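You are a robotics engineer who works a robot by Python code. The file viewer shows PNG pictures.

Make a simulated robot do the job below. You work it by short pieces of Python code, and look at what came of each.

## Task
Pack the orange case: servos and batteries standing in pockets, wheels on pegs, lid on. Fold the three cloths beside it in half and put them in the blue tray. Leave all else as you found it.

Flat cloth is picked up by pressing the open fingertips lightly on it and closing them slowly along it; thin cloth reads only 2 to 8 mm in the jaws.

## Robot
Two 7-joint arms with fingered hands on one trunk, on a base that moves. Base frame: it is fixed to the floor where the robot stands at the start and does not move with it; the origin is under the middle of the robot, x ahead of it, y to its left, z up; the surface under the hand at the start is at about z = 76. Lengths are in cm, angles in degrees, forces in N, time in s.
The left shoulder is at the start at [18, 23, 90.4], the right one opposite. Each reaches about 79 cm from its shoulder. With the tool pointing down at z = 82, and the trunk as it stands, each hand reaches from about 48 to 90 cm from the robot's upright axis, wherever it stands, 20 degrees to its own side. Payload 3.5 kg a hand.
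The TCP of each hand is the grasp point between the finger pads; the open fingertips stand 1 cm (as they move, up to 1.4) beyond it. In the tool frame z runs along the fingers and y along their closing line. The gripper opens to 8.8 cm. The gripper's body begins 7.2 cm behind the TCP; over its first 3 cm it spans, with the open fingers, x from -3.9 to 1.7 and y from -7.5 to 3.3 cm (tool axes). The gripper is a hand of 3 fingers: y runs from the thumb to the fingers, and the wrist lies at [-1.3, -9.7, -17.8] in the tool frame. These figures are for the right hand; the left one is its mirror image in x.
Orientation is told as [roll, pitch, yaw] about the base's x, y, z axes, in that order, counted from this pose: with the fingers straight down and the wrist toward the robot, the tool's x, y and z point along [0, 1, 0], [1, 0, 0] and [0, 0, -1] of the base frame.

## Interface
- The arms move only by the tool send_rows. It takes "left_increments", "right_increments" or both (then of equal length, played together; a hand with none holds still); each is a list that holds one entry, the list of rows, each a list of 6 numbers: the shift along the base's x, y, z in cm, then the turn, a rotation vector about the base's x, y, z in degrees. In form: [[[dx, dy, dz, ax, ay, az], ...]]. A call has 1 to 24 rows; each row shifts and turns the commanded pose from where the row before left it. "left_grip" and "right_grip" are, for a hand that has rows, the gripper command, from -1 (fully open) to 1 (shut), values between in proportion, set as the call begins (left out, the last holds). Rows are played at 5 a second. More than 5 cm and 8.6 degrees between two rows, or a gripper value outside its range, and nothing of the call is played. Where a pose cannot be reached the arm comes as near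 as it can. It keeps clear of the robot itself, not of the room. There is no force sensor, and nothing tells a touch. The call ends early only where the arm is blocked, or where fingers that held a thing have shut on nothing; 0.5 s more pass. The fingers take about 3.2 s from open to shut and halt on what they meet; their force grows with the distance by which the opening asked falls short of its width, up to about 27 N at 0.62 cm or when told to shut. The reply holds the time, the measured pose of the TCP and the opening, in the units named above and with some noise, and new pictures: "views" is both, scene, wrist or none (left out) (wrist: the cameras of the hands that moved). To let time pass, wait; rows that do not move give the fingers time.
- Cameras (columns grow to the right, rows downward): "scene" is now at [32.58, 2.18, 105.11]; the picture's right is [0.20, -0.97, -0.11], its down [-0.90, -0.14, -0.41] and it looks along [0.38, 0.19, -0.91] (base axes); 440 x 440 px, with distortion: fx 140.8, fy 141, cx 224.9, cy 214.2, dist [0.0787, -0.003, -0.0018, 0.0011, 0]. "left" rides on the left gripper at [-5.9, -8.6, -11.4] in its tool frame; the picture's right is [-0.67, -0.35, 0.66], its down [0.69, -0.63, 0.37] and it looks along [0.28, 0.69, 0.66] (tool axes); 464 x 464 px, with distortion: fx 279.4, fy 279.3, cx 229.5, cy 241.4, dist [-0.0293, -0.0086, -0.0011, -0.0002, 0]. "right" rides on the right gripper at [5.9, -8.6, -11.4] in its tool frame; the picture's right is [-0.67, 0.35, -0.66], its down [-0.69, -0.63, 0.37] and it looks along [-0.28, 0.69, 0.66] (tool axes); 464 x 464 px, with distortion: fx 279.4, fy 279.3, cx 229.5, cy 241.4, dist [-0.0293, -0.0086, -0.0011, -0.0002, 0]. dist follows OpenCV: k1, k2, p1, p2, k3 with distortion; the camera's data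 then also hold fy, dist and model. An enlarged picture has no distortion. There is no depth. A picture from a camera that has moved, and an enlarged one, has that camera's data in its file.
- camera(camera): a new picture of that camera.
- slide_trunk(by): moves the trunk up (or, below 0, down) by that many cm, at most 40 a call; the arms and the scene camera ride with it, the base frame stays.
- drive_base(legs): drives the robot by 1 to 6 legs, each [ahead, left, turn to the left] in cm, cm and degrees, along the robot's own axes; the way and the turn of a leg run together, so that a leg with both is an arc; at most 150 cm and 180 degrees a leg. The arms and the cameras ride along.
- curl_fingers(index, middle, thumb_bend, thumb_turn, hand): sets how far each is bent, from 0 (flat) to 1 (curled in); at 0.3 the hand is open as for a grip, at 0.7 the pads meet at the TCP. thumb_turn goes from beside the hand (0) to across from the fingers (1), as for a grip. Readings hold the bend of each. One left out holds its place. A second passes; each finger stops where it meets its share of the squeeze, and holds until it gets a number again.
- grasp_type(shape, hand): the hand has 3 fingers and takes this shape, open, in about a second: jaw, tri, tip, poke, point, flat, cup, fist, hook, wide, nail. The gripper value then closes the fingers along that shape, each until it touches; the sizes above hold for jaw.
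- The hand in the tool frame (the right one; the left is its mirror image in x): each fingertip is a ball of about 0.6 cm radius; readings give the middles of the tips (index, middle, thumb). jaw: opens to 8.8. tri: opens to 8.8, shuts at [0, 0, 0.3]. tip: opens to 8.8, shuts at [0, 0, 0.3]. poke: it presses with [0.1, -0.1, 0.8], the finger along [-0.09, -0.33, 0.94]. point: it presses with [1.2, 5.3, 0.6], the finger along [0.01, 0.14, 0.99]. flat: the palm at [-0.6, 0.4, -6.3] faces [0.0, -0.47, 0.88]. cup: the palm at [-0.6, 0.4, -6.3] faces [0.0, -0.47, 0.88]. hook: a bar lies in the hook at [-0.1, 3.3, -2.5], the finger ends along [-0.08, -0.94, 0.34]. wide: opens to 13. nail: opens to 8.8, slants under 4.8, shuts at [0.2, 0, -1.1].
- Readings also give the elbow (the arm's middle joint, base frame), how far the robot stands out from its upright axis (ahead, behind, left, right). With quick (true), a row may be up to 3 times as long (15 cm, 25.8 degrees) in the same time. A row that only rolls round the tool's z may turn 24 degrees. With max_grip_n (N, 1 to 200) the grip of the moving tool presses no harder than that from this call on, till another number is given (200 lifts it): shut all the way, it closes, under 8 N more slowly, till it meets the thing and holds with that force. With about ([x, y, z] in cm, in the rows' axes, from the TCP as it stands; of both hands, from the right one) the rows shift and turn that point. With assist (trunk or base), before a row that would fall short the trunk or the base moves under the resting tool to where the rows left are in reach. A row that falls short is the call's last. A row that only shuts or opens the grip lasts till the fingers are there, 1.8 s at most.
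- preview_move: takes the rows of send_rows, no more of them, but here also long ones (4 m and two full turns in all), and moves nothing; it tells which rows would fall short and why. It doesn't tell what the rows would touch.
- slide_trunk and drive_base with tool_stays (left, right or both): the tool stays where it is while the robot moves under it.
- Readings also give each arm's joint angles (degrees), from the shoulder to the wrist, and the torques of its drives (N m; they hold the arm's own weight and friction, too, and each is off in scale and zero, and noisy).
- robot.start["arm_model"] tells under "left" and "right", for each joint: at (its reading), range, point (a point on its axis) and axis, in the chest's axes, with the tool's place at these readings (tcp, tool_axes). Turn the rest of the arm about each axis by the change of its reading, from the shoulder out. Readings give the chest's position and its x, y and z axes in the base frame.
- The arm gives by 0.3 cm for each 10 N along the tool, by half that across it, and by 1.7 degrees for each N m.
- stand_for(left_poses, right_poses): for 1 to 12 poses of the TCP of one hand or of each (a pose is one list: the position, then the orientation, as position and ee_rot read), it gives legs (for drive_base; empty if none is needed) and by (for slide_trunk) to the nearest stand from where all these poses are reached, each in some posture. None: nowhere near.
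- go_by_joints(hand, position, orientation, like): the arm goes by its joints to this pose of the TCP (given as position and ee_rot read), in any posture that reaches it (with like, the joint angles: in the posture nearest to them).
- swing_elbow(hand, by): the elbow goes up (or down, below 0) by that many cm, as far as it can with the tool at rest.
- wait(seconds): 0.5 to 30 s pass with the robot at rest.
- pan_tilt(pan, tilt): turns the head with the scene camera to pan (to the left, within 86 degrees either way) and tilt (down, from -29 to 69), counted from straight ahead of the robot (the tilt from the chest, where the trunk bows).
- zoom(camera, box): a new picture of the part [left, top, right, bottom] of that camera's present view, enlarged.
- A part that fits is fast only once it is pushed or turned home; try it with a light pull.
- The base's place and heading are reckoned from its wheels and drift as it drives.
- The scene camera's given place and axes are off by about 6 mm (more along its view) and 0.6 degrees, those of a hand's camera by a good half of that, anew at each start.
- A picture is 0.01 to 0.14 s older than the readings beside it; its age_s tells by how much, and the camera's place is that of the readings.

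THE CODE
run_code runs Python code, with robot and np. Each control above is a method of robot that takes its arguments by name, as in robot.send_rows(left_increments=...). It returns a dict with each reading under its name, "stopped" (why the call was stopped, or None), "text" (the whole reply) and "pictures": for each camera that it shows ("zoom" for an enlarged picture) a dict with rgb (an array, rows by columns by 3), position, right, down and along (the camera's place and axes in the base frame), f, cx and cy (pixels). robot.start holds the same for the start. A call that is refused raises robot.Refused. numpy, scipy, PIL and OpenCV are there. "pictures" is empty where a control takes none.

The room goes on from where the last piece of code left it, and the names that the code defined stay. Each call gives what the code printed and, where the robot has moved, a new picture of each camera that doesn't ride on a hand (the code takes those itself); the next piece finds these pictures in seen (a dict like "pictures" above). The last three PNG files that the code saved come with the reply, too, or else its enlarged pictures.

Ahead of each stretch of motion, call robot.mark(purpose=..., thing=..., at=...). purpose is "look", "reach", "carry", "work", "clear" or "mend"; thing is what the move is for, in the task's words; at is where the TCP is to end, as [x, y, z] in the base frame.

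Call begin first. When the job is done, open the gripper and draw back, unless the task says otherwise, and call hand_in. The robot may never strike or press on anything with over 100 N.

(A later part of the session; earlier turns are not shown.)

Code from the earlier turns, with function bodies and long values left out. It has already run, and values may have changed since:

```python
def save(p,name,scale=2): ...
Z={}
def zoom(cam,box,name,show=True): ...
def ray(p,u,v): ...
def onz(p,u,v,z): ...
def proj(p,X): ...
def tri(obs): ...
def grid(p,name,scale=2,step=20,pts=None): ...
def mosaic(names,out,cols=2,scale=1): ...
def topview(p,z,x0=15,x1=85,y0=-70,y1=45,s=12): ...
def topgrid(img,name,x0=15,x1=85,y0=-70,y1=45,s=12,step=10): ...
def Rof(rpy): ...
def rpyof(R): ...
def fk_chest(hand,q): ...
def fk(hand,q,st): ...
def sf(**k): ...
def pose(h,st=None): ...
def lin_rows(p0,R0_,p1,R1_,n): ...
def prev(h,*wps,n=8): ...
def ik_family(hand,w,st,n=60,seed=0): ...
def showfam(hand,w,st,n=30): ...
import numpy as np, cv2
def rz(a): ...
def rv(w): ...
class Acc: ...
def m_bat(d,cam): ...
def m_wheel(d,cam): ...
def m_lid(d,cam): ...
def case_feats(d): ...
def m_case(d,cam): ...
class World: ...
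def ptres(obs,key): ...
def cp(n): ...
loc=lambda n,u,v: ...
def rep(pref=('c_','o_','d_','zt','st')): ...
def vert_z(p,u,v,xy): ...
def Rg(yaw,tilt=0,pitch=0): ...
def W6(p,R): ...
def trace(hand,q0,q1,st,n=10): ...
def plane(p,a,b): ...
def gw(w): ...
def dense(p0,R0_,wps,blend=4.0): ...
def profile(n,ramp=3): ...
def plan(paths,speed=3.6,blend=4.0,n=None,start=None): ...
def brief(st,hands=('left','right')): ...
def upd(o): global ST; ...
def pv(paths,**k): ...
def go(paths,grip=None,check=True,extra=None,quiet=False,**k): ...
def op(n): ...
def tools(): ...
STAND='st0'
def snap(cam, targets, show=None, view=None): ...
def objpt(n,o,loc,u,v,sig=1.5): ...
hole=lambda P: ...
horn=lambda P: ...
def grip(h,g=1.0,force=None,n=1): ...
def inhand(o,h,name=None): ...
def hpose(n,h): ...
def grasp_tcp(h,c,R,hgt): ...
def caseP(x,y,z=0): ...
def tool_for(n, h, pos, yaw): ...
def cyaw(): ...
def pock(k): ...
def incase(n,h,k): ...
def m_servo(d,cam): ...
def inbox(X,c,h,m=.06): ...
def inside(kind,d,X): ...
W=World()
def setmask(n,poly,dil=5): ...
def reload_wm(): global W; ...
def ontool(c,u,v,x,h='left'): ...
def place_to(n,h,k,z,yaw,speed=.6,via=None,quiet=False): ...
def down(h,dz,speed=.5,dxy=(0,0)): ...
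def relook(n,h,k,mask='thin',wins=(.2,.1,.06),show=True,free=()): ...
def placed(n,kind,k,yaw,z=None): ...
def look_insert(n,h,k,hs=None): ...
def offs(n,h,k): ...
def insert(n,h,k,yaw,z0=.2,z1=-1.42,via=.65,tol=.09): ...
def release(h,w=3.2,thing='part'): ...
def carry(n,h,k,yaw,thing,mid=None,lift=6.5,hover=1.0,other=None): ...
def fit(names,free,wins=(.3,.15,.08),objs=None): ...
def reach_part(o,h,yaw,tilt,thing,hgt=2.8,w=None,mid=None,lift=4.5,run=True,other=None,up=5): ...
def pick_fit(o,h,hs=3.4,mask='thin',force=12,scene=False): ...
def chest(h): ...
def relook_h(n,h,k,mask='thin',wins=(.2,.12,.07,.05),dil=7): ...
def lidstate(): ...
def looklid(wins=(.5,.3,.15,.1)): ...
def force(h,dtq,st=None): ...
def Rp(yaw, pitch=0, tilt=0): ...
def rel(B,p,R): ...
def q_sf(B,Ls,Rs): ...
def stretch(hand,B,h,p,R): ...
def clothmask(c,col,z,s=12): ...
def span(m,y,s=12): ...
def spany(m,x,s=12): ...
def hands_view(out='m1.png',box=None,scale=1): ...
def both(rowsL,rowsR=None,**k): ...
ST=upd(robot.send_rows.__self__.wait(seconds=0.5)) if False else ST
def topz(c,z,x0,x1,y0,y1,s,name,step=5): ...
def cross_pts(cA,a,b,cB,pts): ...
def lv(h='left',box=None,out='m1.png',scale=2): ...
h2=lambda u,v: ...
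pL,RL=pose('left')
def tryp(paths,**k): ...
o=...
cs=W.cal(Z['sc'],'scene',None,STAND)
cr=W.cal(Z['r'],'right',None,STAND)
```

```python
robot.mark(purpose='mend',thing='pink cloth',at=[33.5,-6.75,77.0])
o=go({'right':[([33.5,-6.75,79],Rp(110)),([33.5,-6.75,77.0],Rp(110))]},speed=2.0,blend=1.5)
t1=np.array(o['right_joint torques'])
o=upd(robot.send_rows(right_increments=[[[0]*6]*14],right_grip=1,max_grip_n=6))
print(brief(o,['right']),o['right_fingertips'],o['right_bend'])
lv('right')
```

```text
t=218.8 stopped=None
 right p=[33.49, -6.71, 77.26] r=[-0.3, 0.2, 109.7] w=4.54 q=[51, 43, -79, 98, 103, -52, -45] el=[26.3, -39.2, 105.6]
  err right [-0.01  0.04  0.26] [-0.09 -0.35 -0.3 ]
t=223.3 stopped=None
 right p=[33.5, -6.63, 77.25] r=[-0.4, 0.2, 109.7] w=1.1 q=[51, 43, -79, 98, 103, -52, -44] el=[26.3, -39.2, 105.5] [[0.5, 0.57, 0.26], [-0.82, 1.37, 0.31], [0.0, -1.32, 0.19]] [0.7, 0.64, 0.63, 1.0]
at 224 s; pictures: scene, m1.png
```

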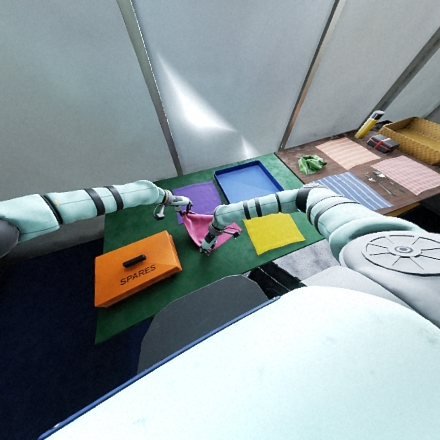

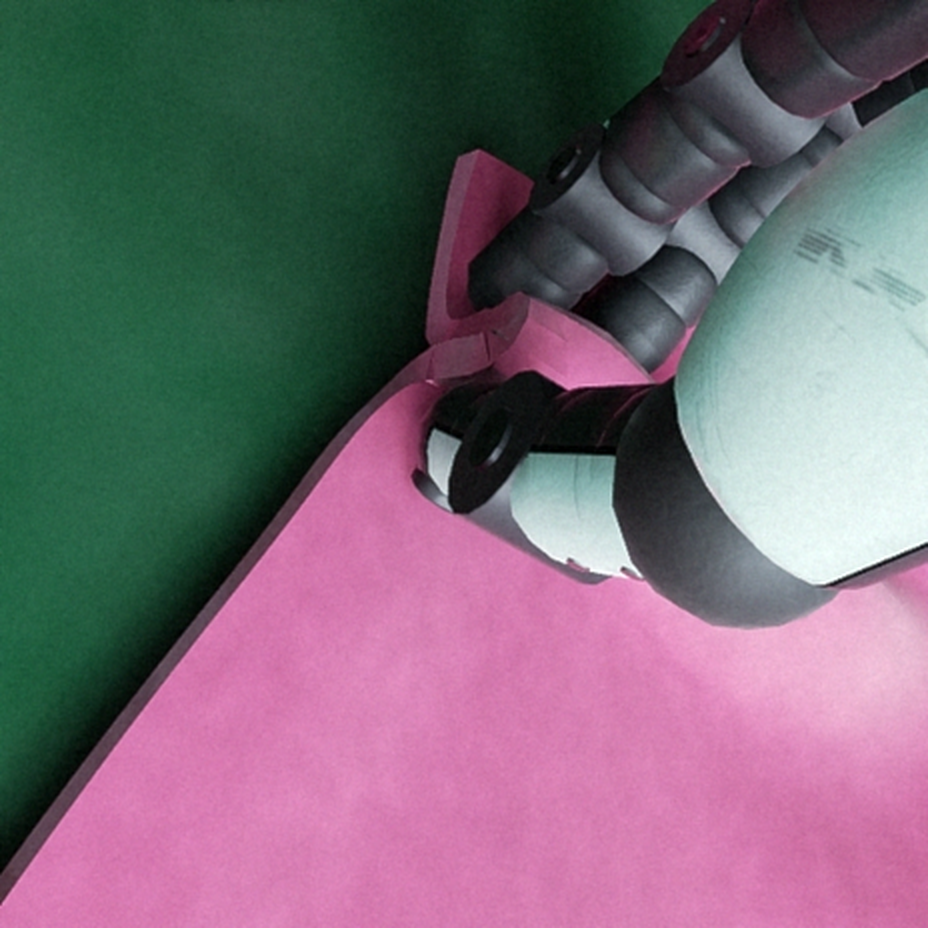

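```python
robot.mark(purpose='mend',thing='pink cloth',at=[33.3,-6.7,81.2])
o=upd(robot.send_rows(right_increments=[[[0,0,.15,0,0,0],[0,0,.15,0,0,0],[0,0,.3,0,0,0],[0,0,.5,0,0,0],[0,0,.7,0,0,0],[0,0,.8,0,0,0],[0,0,.8,0,0,0],[0,0,.8,0,0,0]]]))
print(brief(o,['right']),o['right_fingertips'],o['right_bend'])
lv('right')
```

```text
t=225.6 stopped=None
 right p=[33.49, -6.76, 81.23] r=[-0.3, 0.3, 109.7] w=1.03 q=[55, 47, -78, 105, 104, -54, -39] el=[27.0, -40.3, 107.9] [[0.5, 0.57, 0.26], [-0.93, 0.96, 0.33], [0.04, -1.2, 0.24]] [0.7, 0.67, 0.64, 1.0]
at 226 s; pictures: scene, m1.png
```

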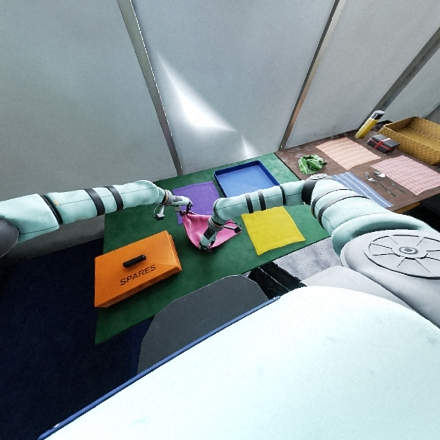

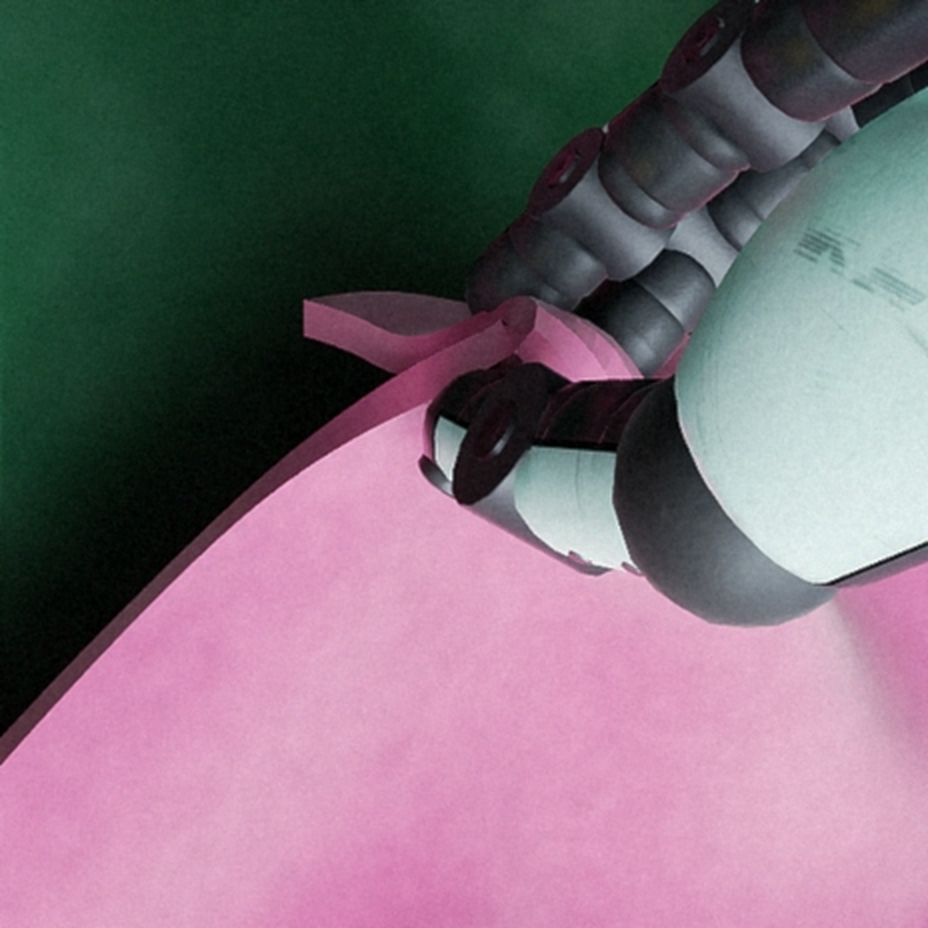

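```python
robot.mark(purpose='mend',thing='pink cloth',at=[29.3,-11,91])
o=go({'left':[([49.3,-9,91],Rp(-84))],'right':[([29.3,-11,91],Rp(100))]},speed=1.5)
print(o['left_fingertips'],o['right_fingertips'])
zoom('scene',[160,170,290,300],'sc',False);mosaic(['sc'],'a.png',1,2)
hands_view(box=[130,150,430,450])
```

```text
t=228.2 stopped=None
 left p=[49.32, -9.02, 90.96] r=[0.3, -0.1, -84.0] w=0.7 q=[89, 23, -95, 72, 123, -38, -22] el=[35.7, 23.8, 118.8]
 right p=[29.39, -11.02, 90.96] r=[0.0, -0.1, 100.3] w=1.01 q=[59, 66, -77, 130, 99, -51, -18] el=[24.1, -46.8, 115.4]
  err left [ 0.02 -0.02 -0.04] [-0.07 -0.31  0.  ]
  err right [ 0.09 -0.02 -0.04] [0.1  0.02 0.3 ]
[[-0.55, 0.23, 0.31], [0.9, 0.81, 0.18], [-0.02, -1.42, 0.15]] [[0.47, 0.37, 0.31], [-0.93, 0.96, 0.33], [0.04, -1.1, 0.15]]
at 228 s; pictures: scene, a.png, m1.png
```

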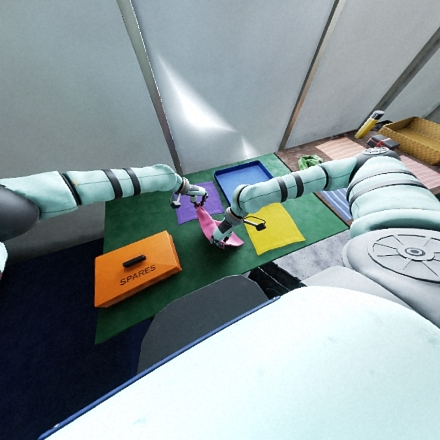

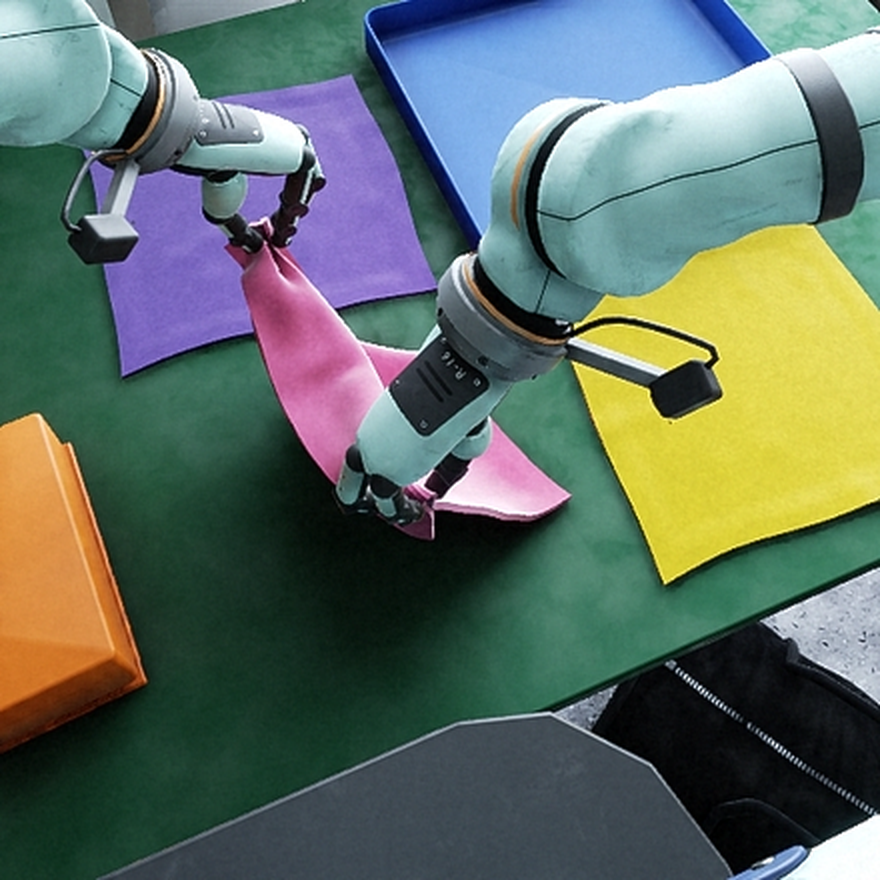

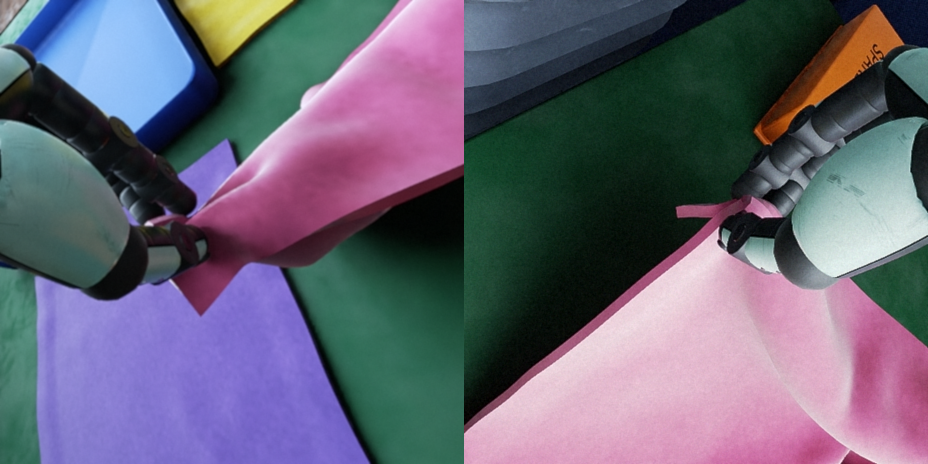

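```python
robot.mark(purpose='mend',thing='pink cloth',at=[27,-19,100.5])
o=go({'left':[([48.2,-19,100.5],Rp(-90))],'right':[([27,-19,100.5],Rp(92))]},speed=1.6)
print(o['left_fingertips'],o['right_fingertips'])
zoom('scene',[160,160,300,300],'sc',False);mosaic(['sc'],'a.png',1,2)
hands_view(box=[0,0,459,459])
```

```text
t=231.9 stopped=None
 left p=[48.3, -19.0, 100.49] r=[-0.1, 0.0, -90.0] w=0.7 q=[100, 9, -87, 56, 135, -54, -21] el=[34.8, 15.2, 122.4]
 right p=[26.95, -19.02, 100.48] r=[0.2, 0.3, 92.1] w=1.01 q=[62, 94, -68, 144, 121, -50, -26] el=[14.4, -52.2, 125.5]
  err left [ 0.1   0.   -0.01] [-0.   0.1  0. ]
  err right [-0.05 -0.02 -0.02] [-0.31  0.19  0.1 ]
[[-0.55, 0.23, 0.31], [0.9, 0.81, 0.18], [-0.02, -1.42, 0.15]] [[0.47, 0.37, 0.31], [-0.92, 1.13, 0.25], [0.02, -1.03, 0.13]]
at 234 s; pictures: scene, a.png, m1.png
```

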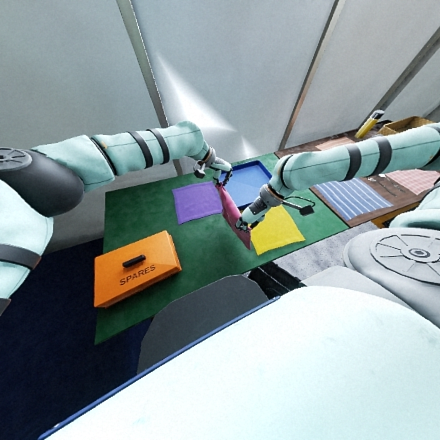

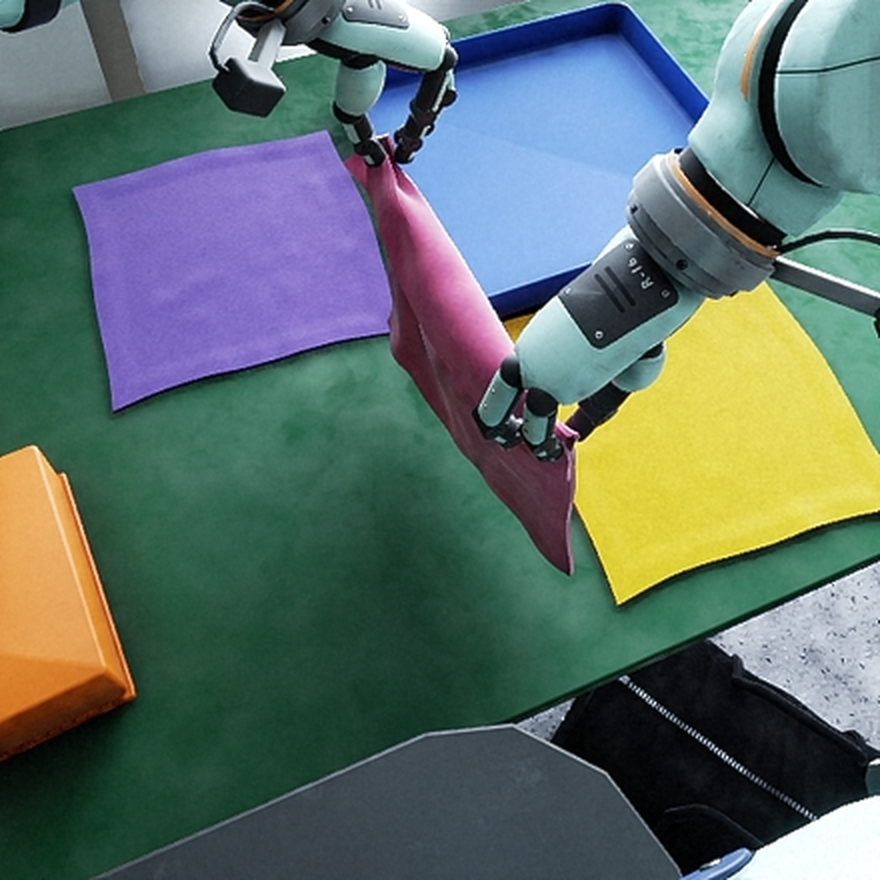

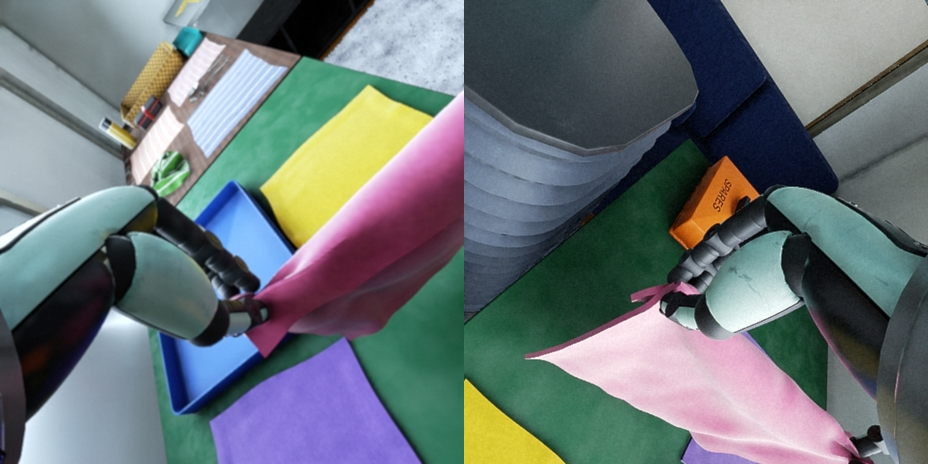

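```python
print(brief(ST))
zoom('scene',[160,160,300,300],'sc',False)
zoom('left',[250,220,459,429],'l',False);zoom('right',[30,250,239,459],'r',False);zoom('right',[220,250,429,459],'r2',False)
mosaic(['l','r','r2','sc'],'m1.png',2,1)
cs=W.cal(Z['sc'],'scene',None,STAND);cl=W.cal(Z['l'],'left',None,STAND);cr=W.cal(Z['r'],'right',None,STAND)
print(Z['l']['rgb'].shape,Z['sc']['rgb'].shape)
```

```text
t=231.9 stopped=None
 left p=[48.3, -19.0, 100.49] r=[-0.1, 0.0, -90.0] w=0.7 q=[100, 9, -87, 56, 135, -54, -21] el=[34.8, 15.2, 122.4]
 right p=[26.95, -19.02, 100.48] r=[0.2, 0.3, 92.1] w=1.01 q=[62, 94, -68, 144, 121, -50, -26] el=[14.4, -52.2, 125.5]
(464, 464, 3) (440, 440, 3)
at 234 s; pictures: m1.png
```

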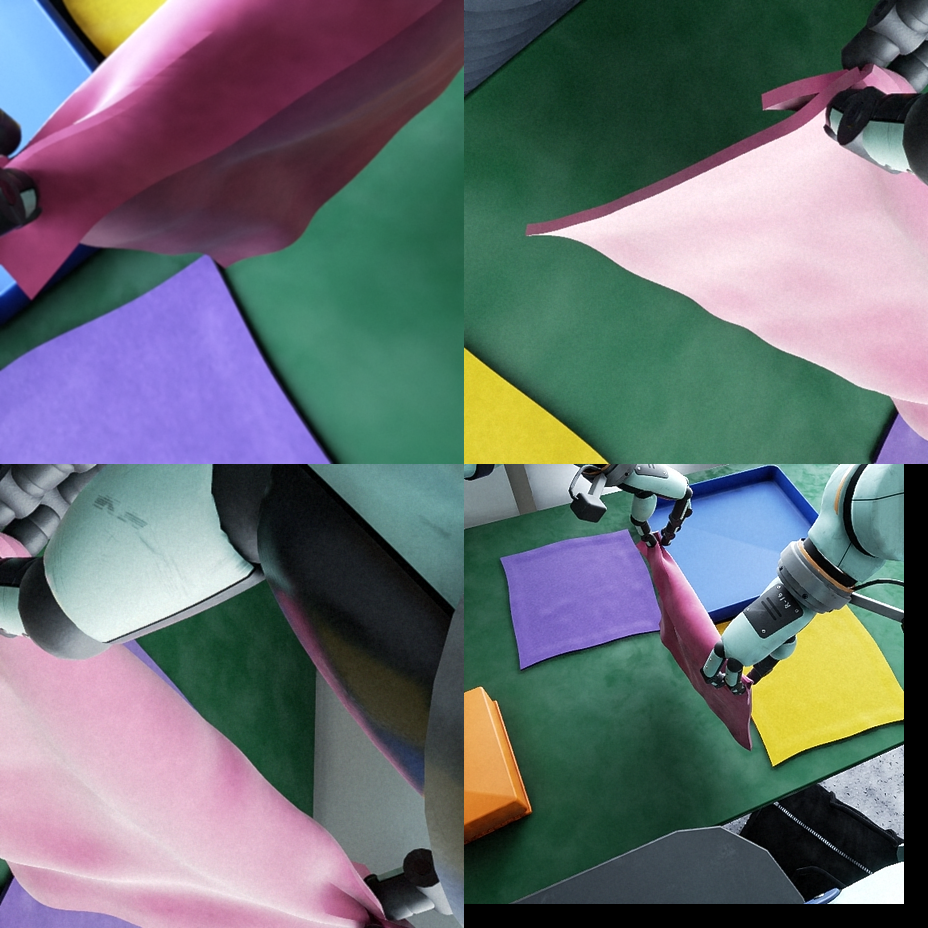

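```python
print('NR',tri([(cs,751-464,749-464),(cr,527-464,230)]))
print('FR?',tri([(cs,660-464,630-464),(cl,222,264)]))
print('bulge',tri([(cs,662-464,642-464),(cl,292,244)]))
```

```text
NR (array([ 25.09, -22.86,  81.44]), [0.1, 0.1])
FR? (array([ 49.88, -19.83,  77.78]), [0.27, 0.27])
bulge (array([ 46.24, -18.47,  79.92]), [0.02, 0.02])
at 234 s; pictures: none, as the robot has not moved
```

```python
robot.mark(purpose='mend',thing='pink cloth',at=[26.1,-1,77.7])
yz=[(-17.5,96.5),(-13.5,92),(-9.5,87.3),(-5,82.3),(-1,77.7)]
xl=np.linspace(48.3,48.3,5);xr=np.linspace(26.8,26.1,5)
o=go({'left':[([xl[i],y,z],Rp(-90)) for i,(y,z) in enumerate(yz)],'right':[([xr[i],y,z],Rp(91)) for i,(y,z) in enumerate(yz)]},speed=1.8)
print(o['left_fingertips'],o['right_fingertips'])
zoom('scene',[160,170,290,300],'sc',False);mosaic(['sc'],'a.png',1,2)
hands_view(box=[0,0,459,459])
```

```text
t=237.9 stopped=None
 left p=[48.15, -0.95, 77.79] r=[-0.2, -0.1, -90.0] w=0.72 q=[69, 24, -89, 62, 124, -42, -48] el=[32.7, 27.8, 108.6]
 right p=[26.03, -0.79, 77.74] r=[-0.1, -0.1, 90.8] w=0.98 q=[41, 39, -79, 114, 60, -52, 6] el=[22.9, -38.2, 100.8]
  err left [-0.15  0.05  0.09] [-0.1  0.2 -0. ]
  err right [-0.07  0.21  0.04] [ 0.1 -0.1 -0.2]
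[[-0.45, 0.22, 0.4], [0.85, 0.67, 0.22], [-0.11, -1.43, 0.12]] [[0.47, 0.37, 0.31], [-0.92, 1.13, 0.25], [-0.14, -1.12, 0.12]]
at 238 s; pictures: scene, a.png, m1.png
```

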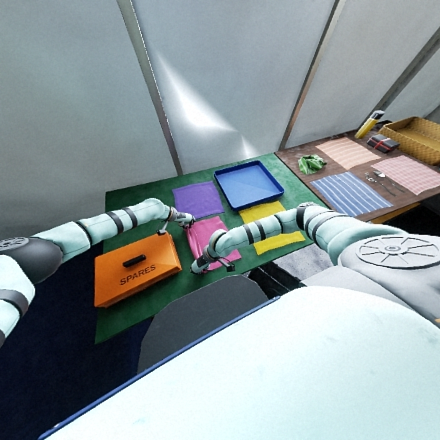

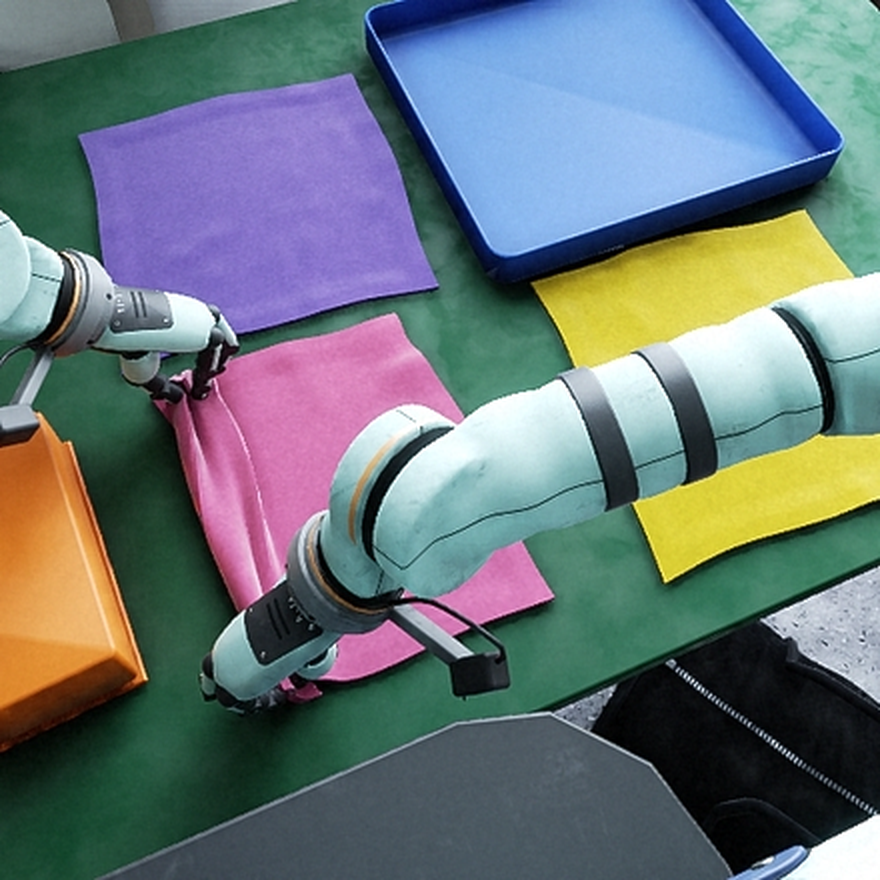

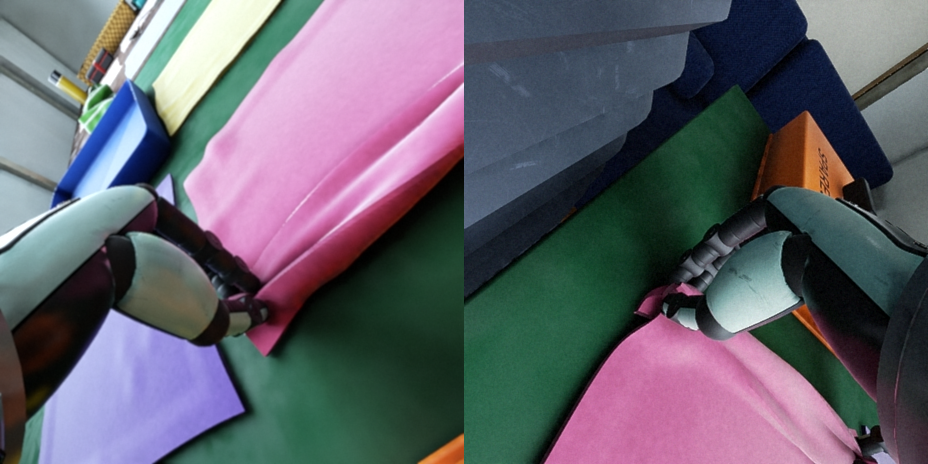

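```python
hands_view(box=[190,240,340,390],scale=1)
zoom('scene',[180,240,230,290],'sc1',False);zoom('scene',[170,205,220,255],'sc2',False);mosaic(['sc2','sc1'],'a.png',2,1)
cs=W.cal(Z['sc'],'scene',None,STAND)
print(onz(cs,*h2(396,314),76.45),onz(cs,*h2(554,597),76.45))
```

```text
[ 49.36 -17.15  76.45] [ 24.95 -18.91  76.45]
at 238 s; pictures: m1.png, a.png
```

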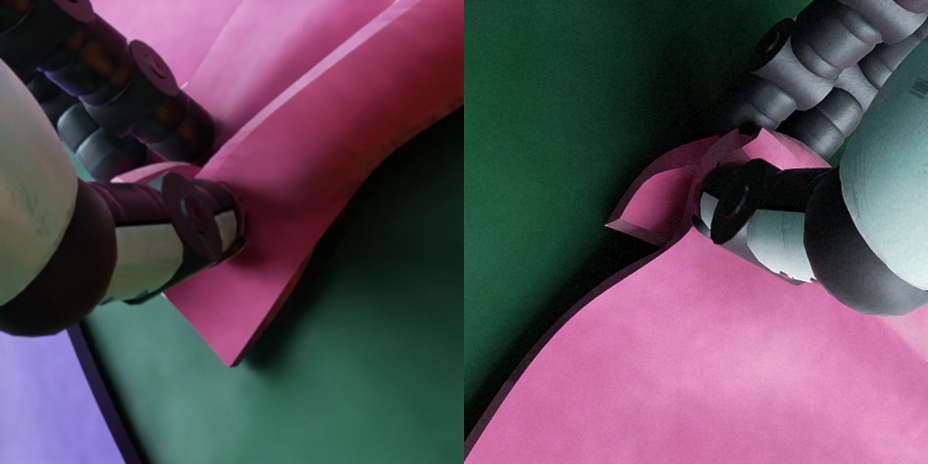

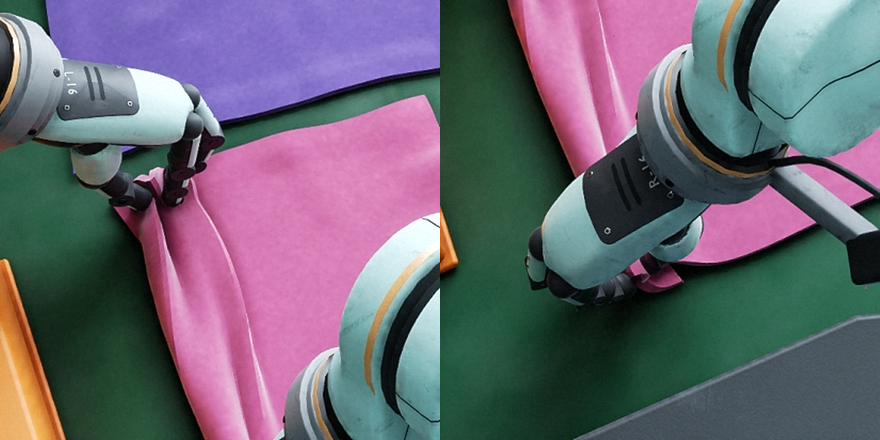

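```python
robot.mark(purpose='mend',thing='pink cloth',at=[26.1,-2.7,77.5])
o=both([[0,0.2,.8,0,0,0],[0,0.6,1.2,0,0,0],[0,0.7,.9,0,0,0],[0,0.3,0.2,0,0,0],[0,-0.2,-.8,0,0,0],[0,-.6,-.8,0,0,0],[0,-.9,-.6,0,0,0],[0,-.9,-.5,0,0,0],[0,-.6,-.4,0,0,0],[0,-.3,-.2,0,0,0]])
hands_view(box=[190,240,340,390],scale=1)
zoom('scene',[160,170,290,300],'sc',False);mosaic(['sc'],'a.png',1,2)
```

```text
t=240.1 stopped=None
 left p=[48.16, -2.43, 77.67] r=[-0.2, 0.0, -89.9] w=0.72 q=[69, 22, -89, 60, 125, -42, -48] el=[32.8, 26.3, 108.4]
 right p=[26.04, -2.41, 77.6] r=[-0.2, -0.1, 90.8] w=0.98 q=[41, 42, -79, 116, 61, -50, 4] el=[22.5, -39.6, 101.5]
at 240 s; pictures: scene, m1.png, a.png
```

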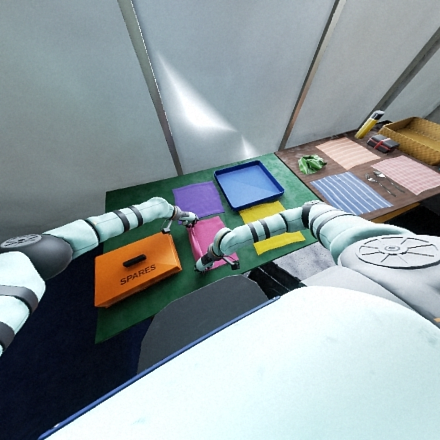

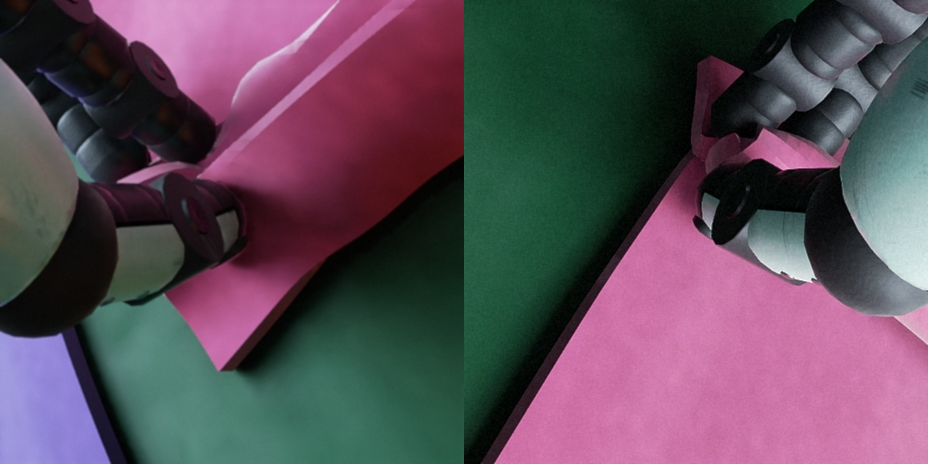

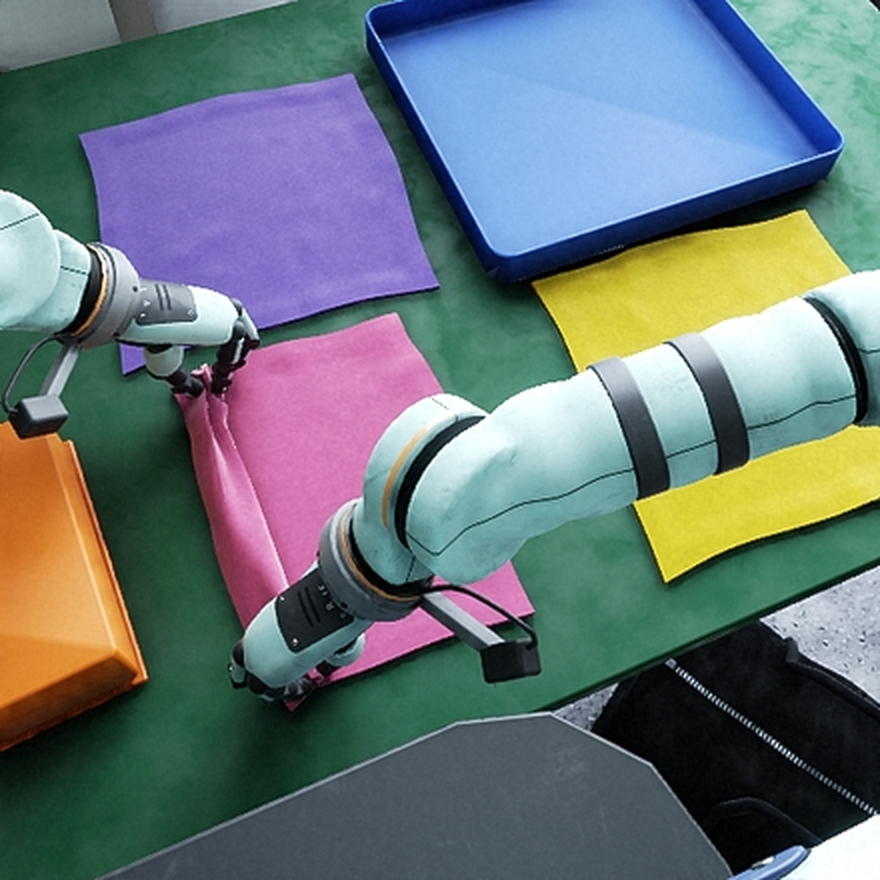

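```python
robot.mark(purpose='mend',thing='pink cloth',at=[26.1,-0.4,77.4])
g=gw(4.5)
o=both([[0,0.1,-.15,0,0,0],[0,0.3,-.1,0,0,0]]+[[0,0.33,0,0,0,0]]*5,left_grip=g,right_grip=g)
robot.mark(purpose='reach',thing='pink cloth',at=[37,-16,83])
pL,RL=pose('left');pR,RR=pose('right')
o=go({'left':[(pL+[0,0,4],RL),([43,2,86],Rp(-45)),([37,3.5,86],Rp(0))],'right':[(pR+[0,0,4],RR),([33,-9,84],Rp(50)),([37,-16,83],Rp(0))]},speed=4.2,blend=3)
zoom('scene',[160,170,290,300],'sc',False);mosaic(['sc'],'a.png',1,2)
hands_view(box=[0,0,459,459])
```

```text
t=242.7 stopped=None
 left p=[48.14, -0.61, 77.35] r=[-0.1, -0.1, -90.0] w=3.36 q=[68, 24, -88, 62, 124, -42, -49] el=[32.5, 27.9, 108.2]
 right p=[26.02, -0.5, 77.28] r=[-0.1, -0.2, 90.8] w=3.48 q=[41, 38, -79, 113, 60, -52, 6] el=[22.9, -37.9, 100.6]
t=246.5 stopped=None
 left p=[36.99, 3.51, 85.95] r=[-0.1, 0.1, 0.2] w=4.37 q=[63, 33, -87, 121, 58, -113, 141] el=[31.0, 32.9, 107.69]
 right p=[37.01, -16.03, 82.87] r=[0.3, 0.3, -0.1] w=4.37 q=[18, 42, -47, 127, 35, -99, 93] el=[12.6, -42.0, 97.3]
  err left [-0.01  0.01 -0.05] [-0.1  0.1  0.2]
  err right [ 0.01 -0.03 -0.13] [ 0.3  0.3 -0.1]
at 247 s; pictures: scene, a.png, m1.png
```

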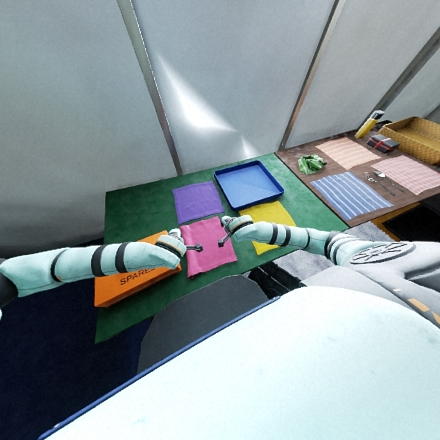

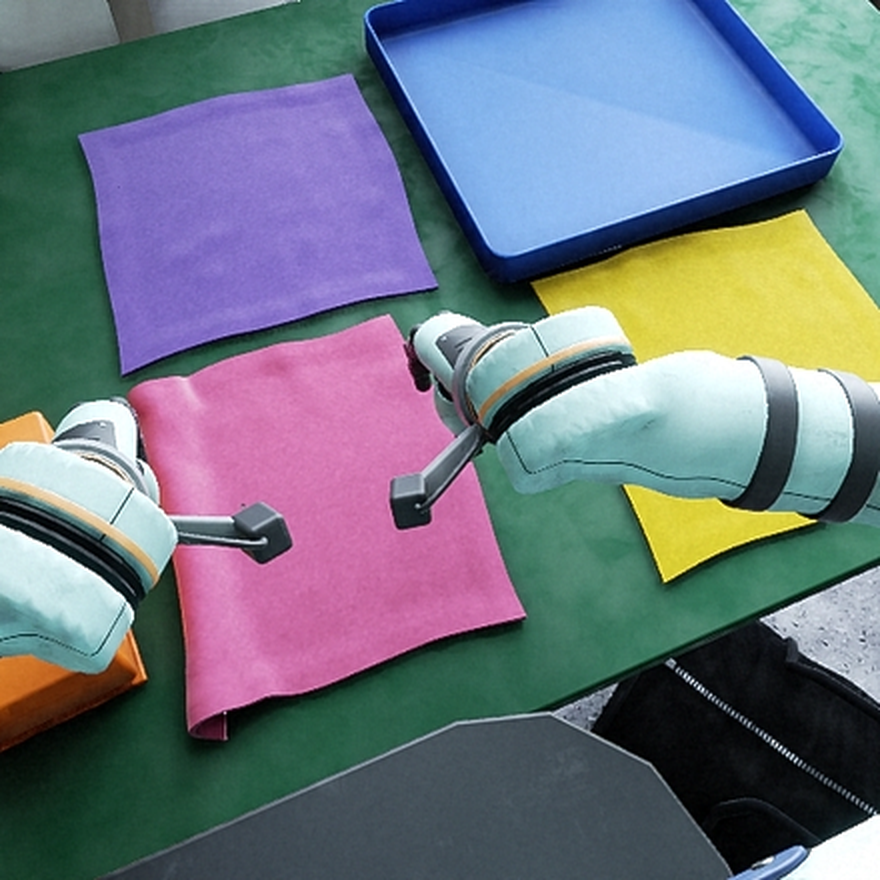

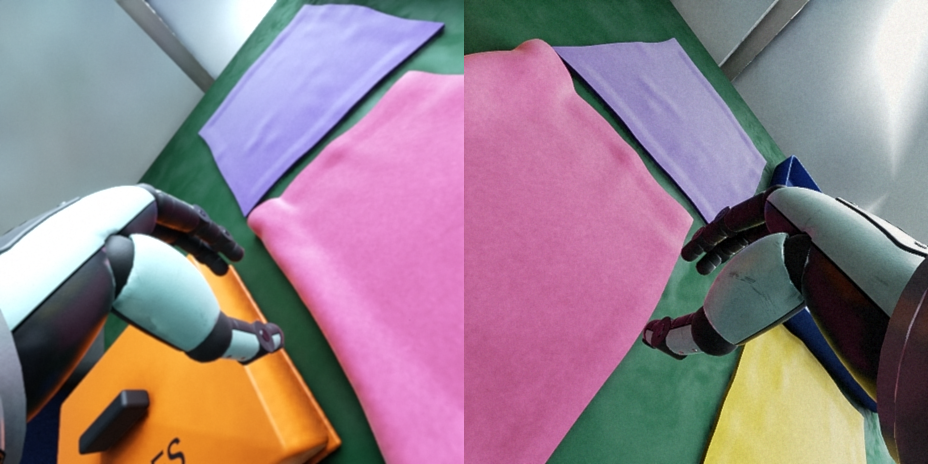

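```python
cs=W.cal(Z['sc'],'scene',None,STAND)
zoom('right',[0,130,330,460],'r',False);cr=W.cal(Z['r'],'right',None,STAND)
print('FR',onz(cs,*h2(389,315),76.5),'NR',onz(cs,*h2(525,617),76.45),'NL',onz(cs,*h2(226,738),76.3))
topz(cs,76.45,20,54,-26,10,25,'a.png',step=2)
topz(cr,76.45,26,54,-26,-6,30,'m1.png',step=2)
```

```text
FR [ 49.43 -16.62  76.5 ] NR [ 24.45 -16.62  76.45] NL [24.71  3.23 76.3 ]
at 247 s; pictures: a.png, m1.png
```

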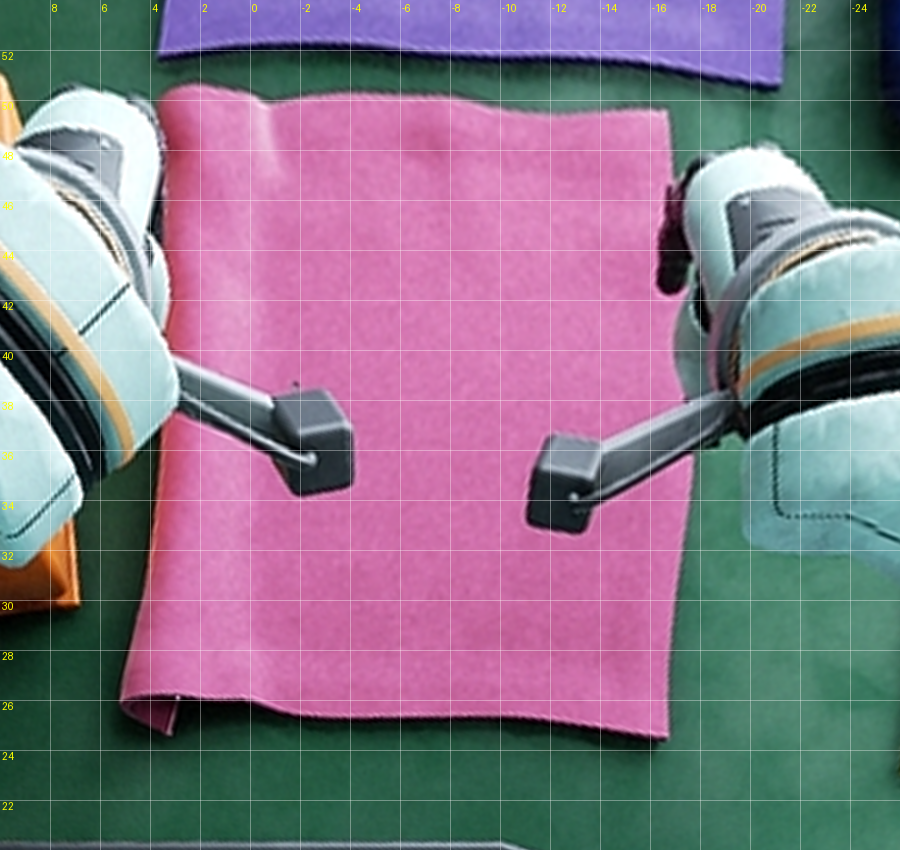

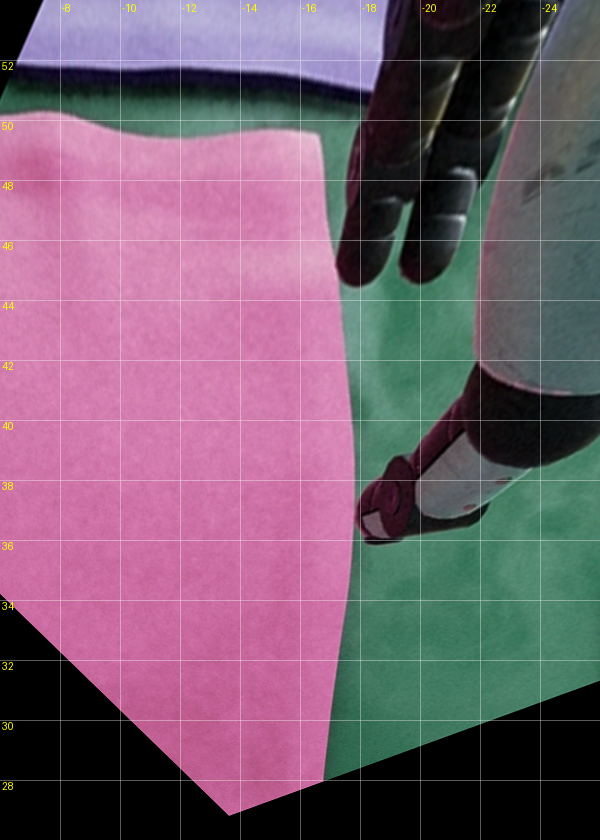

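```python
robot.mark(purpose='reach',thing='pink cloth',at=[36.95,-16.45,77.05])
o=go({'right':[([36.95,-16.45,79],Rp(0)),([36.95,-16.45,77.02],Rp(0))]},speed=2.0,blend=1.5)
o=upd(robot.send_rows(right_increments=[[[0]*6]*16],right_grip=1,max_grip_n=6))
print(brief(o,['right']),o['right_fingertips'],o['right_bend'])
lv('right',box=[130,180,350,400])
```

```text
t=248.1 stopped=None
 right p=[36.93, -16.48, 77.23] r=[0.1, -0.3, 0.0] w=4.44 q=[16, 42, -52, 118, 24, -86, 91] el=[11.7, -41.9, 96.9]
  err right [-0.02 -0.03  0.21] [ 0.1 -0.3  0. ]
t=253.9 stopped=None
 right p=[37.04, -16.43, 77.3] r=[0.1, -0.2, 0.0] w=0.12 q=[16, 42, -52, 118, 25, -86, 91] el=[11.8, -41.8, 96.9] [[0.6, -0.16, 0.17], [-0.89, -0.02, 0.37], [0.0, -1.75, 0.35]] [0.72, 0.71, 0.61, 1.0]
at 254 s; pictures: scene, m1.png
```

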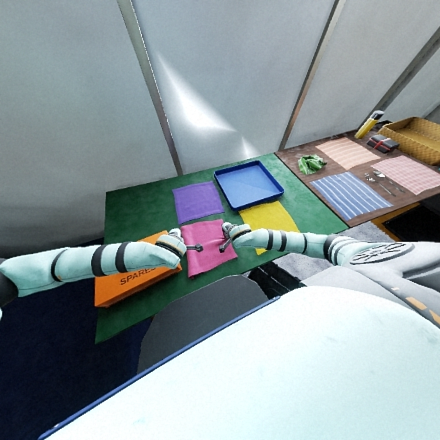

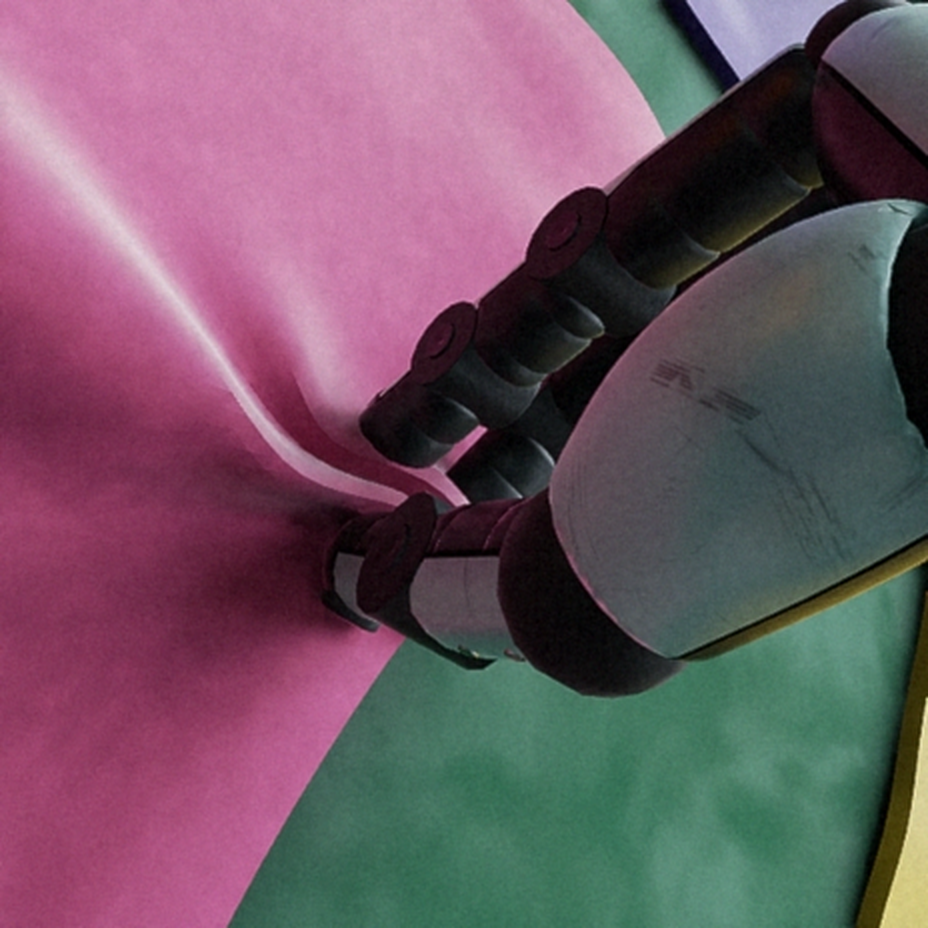

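```python
robot.mark(purpose='mend',thing='pink cloth',at=[36.95,-22.6,78.4])
o=upd(robot.send_rows(right_increments=[[[0,0,.2,0,0,0],[0,0,.3,0,0,0],[0,-.2,.4,0,0,0],[0,-.5,.3,0,0,0],[0,-.8,.2,0,0,0]]+[[0,-.9,0,0,0,0]]*4+[[0,-.7,0,0,0,0],[0,-.4,0,0,0,0]]]))
print(brief(o,['right']),o['right_fingertips'],o['right_bend'])
lv('right',box=[130,180,350,400])
zoom('scene',[160,170,290,300],'sc',False);mosaic(['sc'],'a.png',1,2)
```

```text
t=256.6 stopped=None
 right p=[37.03, -22.65, 78.42] r=[-0.4, -0.3, 0.0] w=0.07 q=[14, 53, -48, 121, 27, -78, 88] el=[10.2, -46.4, 100.7] [[0.6, -0.16, 0.17], [-0.93, -0.09, 0.46], [0.0, -1.75, 0.35]] [0.71, 0.72, 0.62, 1.0]
at 257 s; pictures: scene, m1.png, a.png
```

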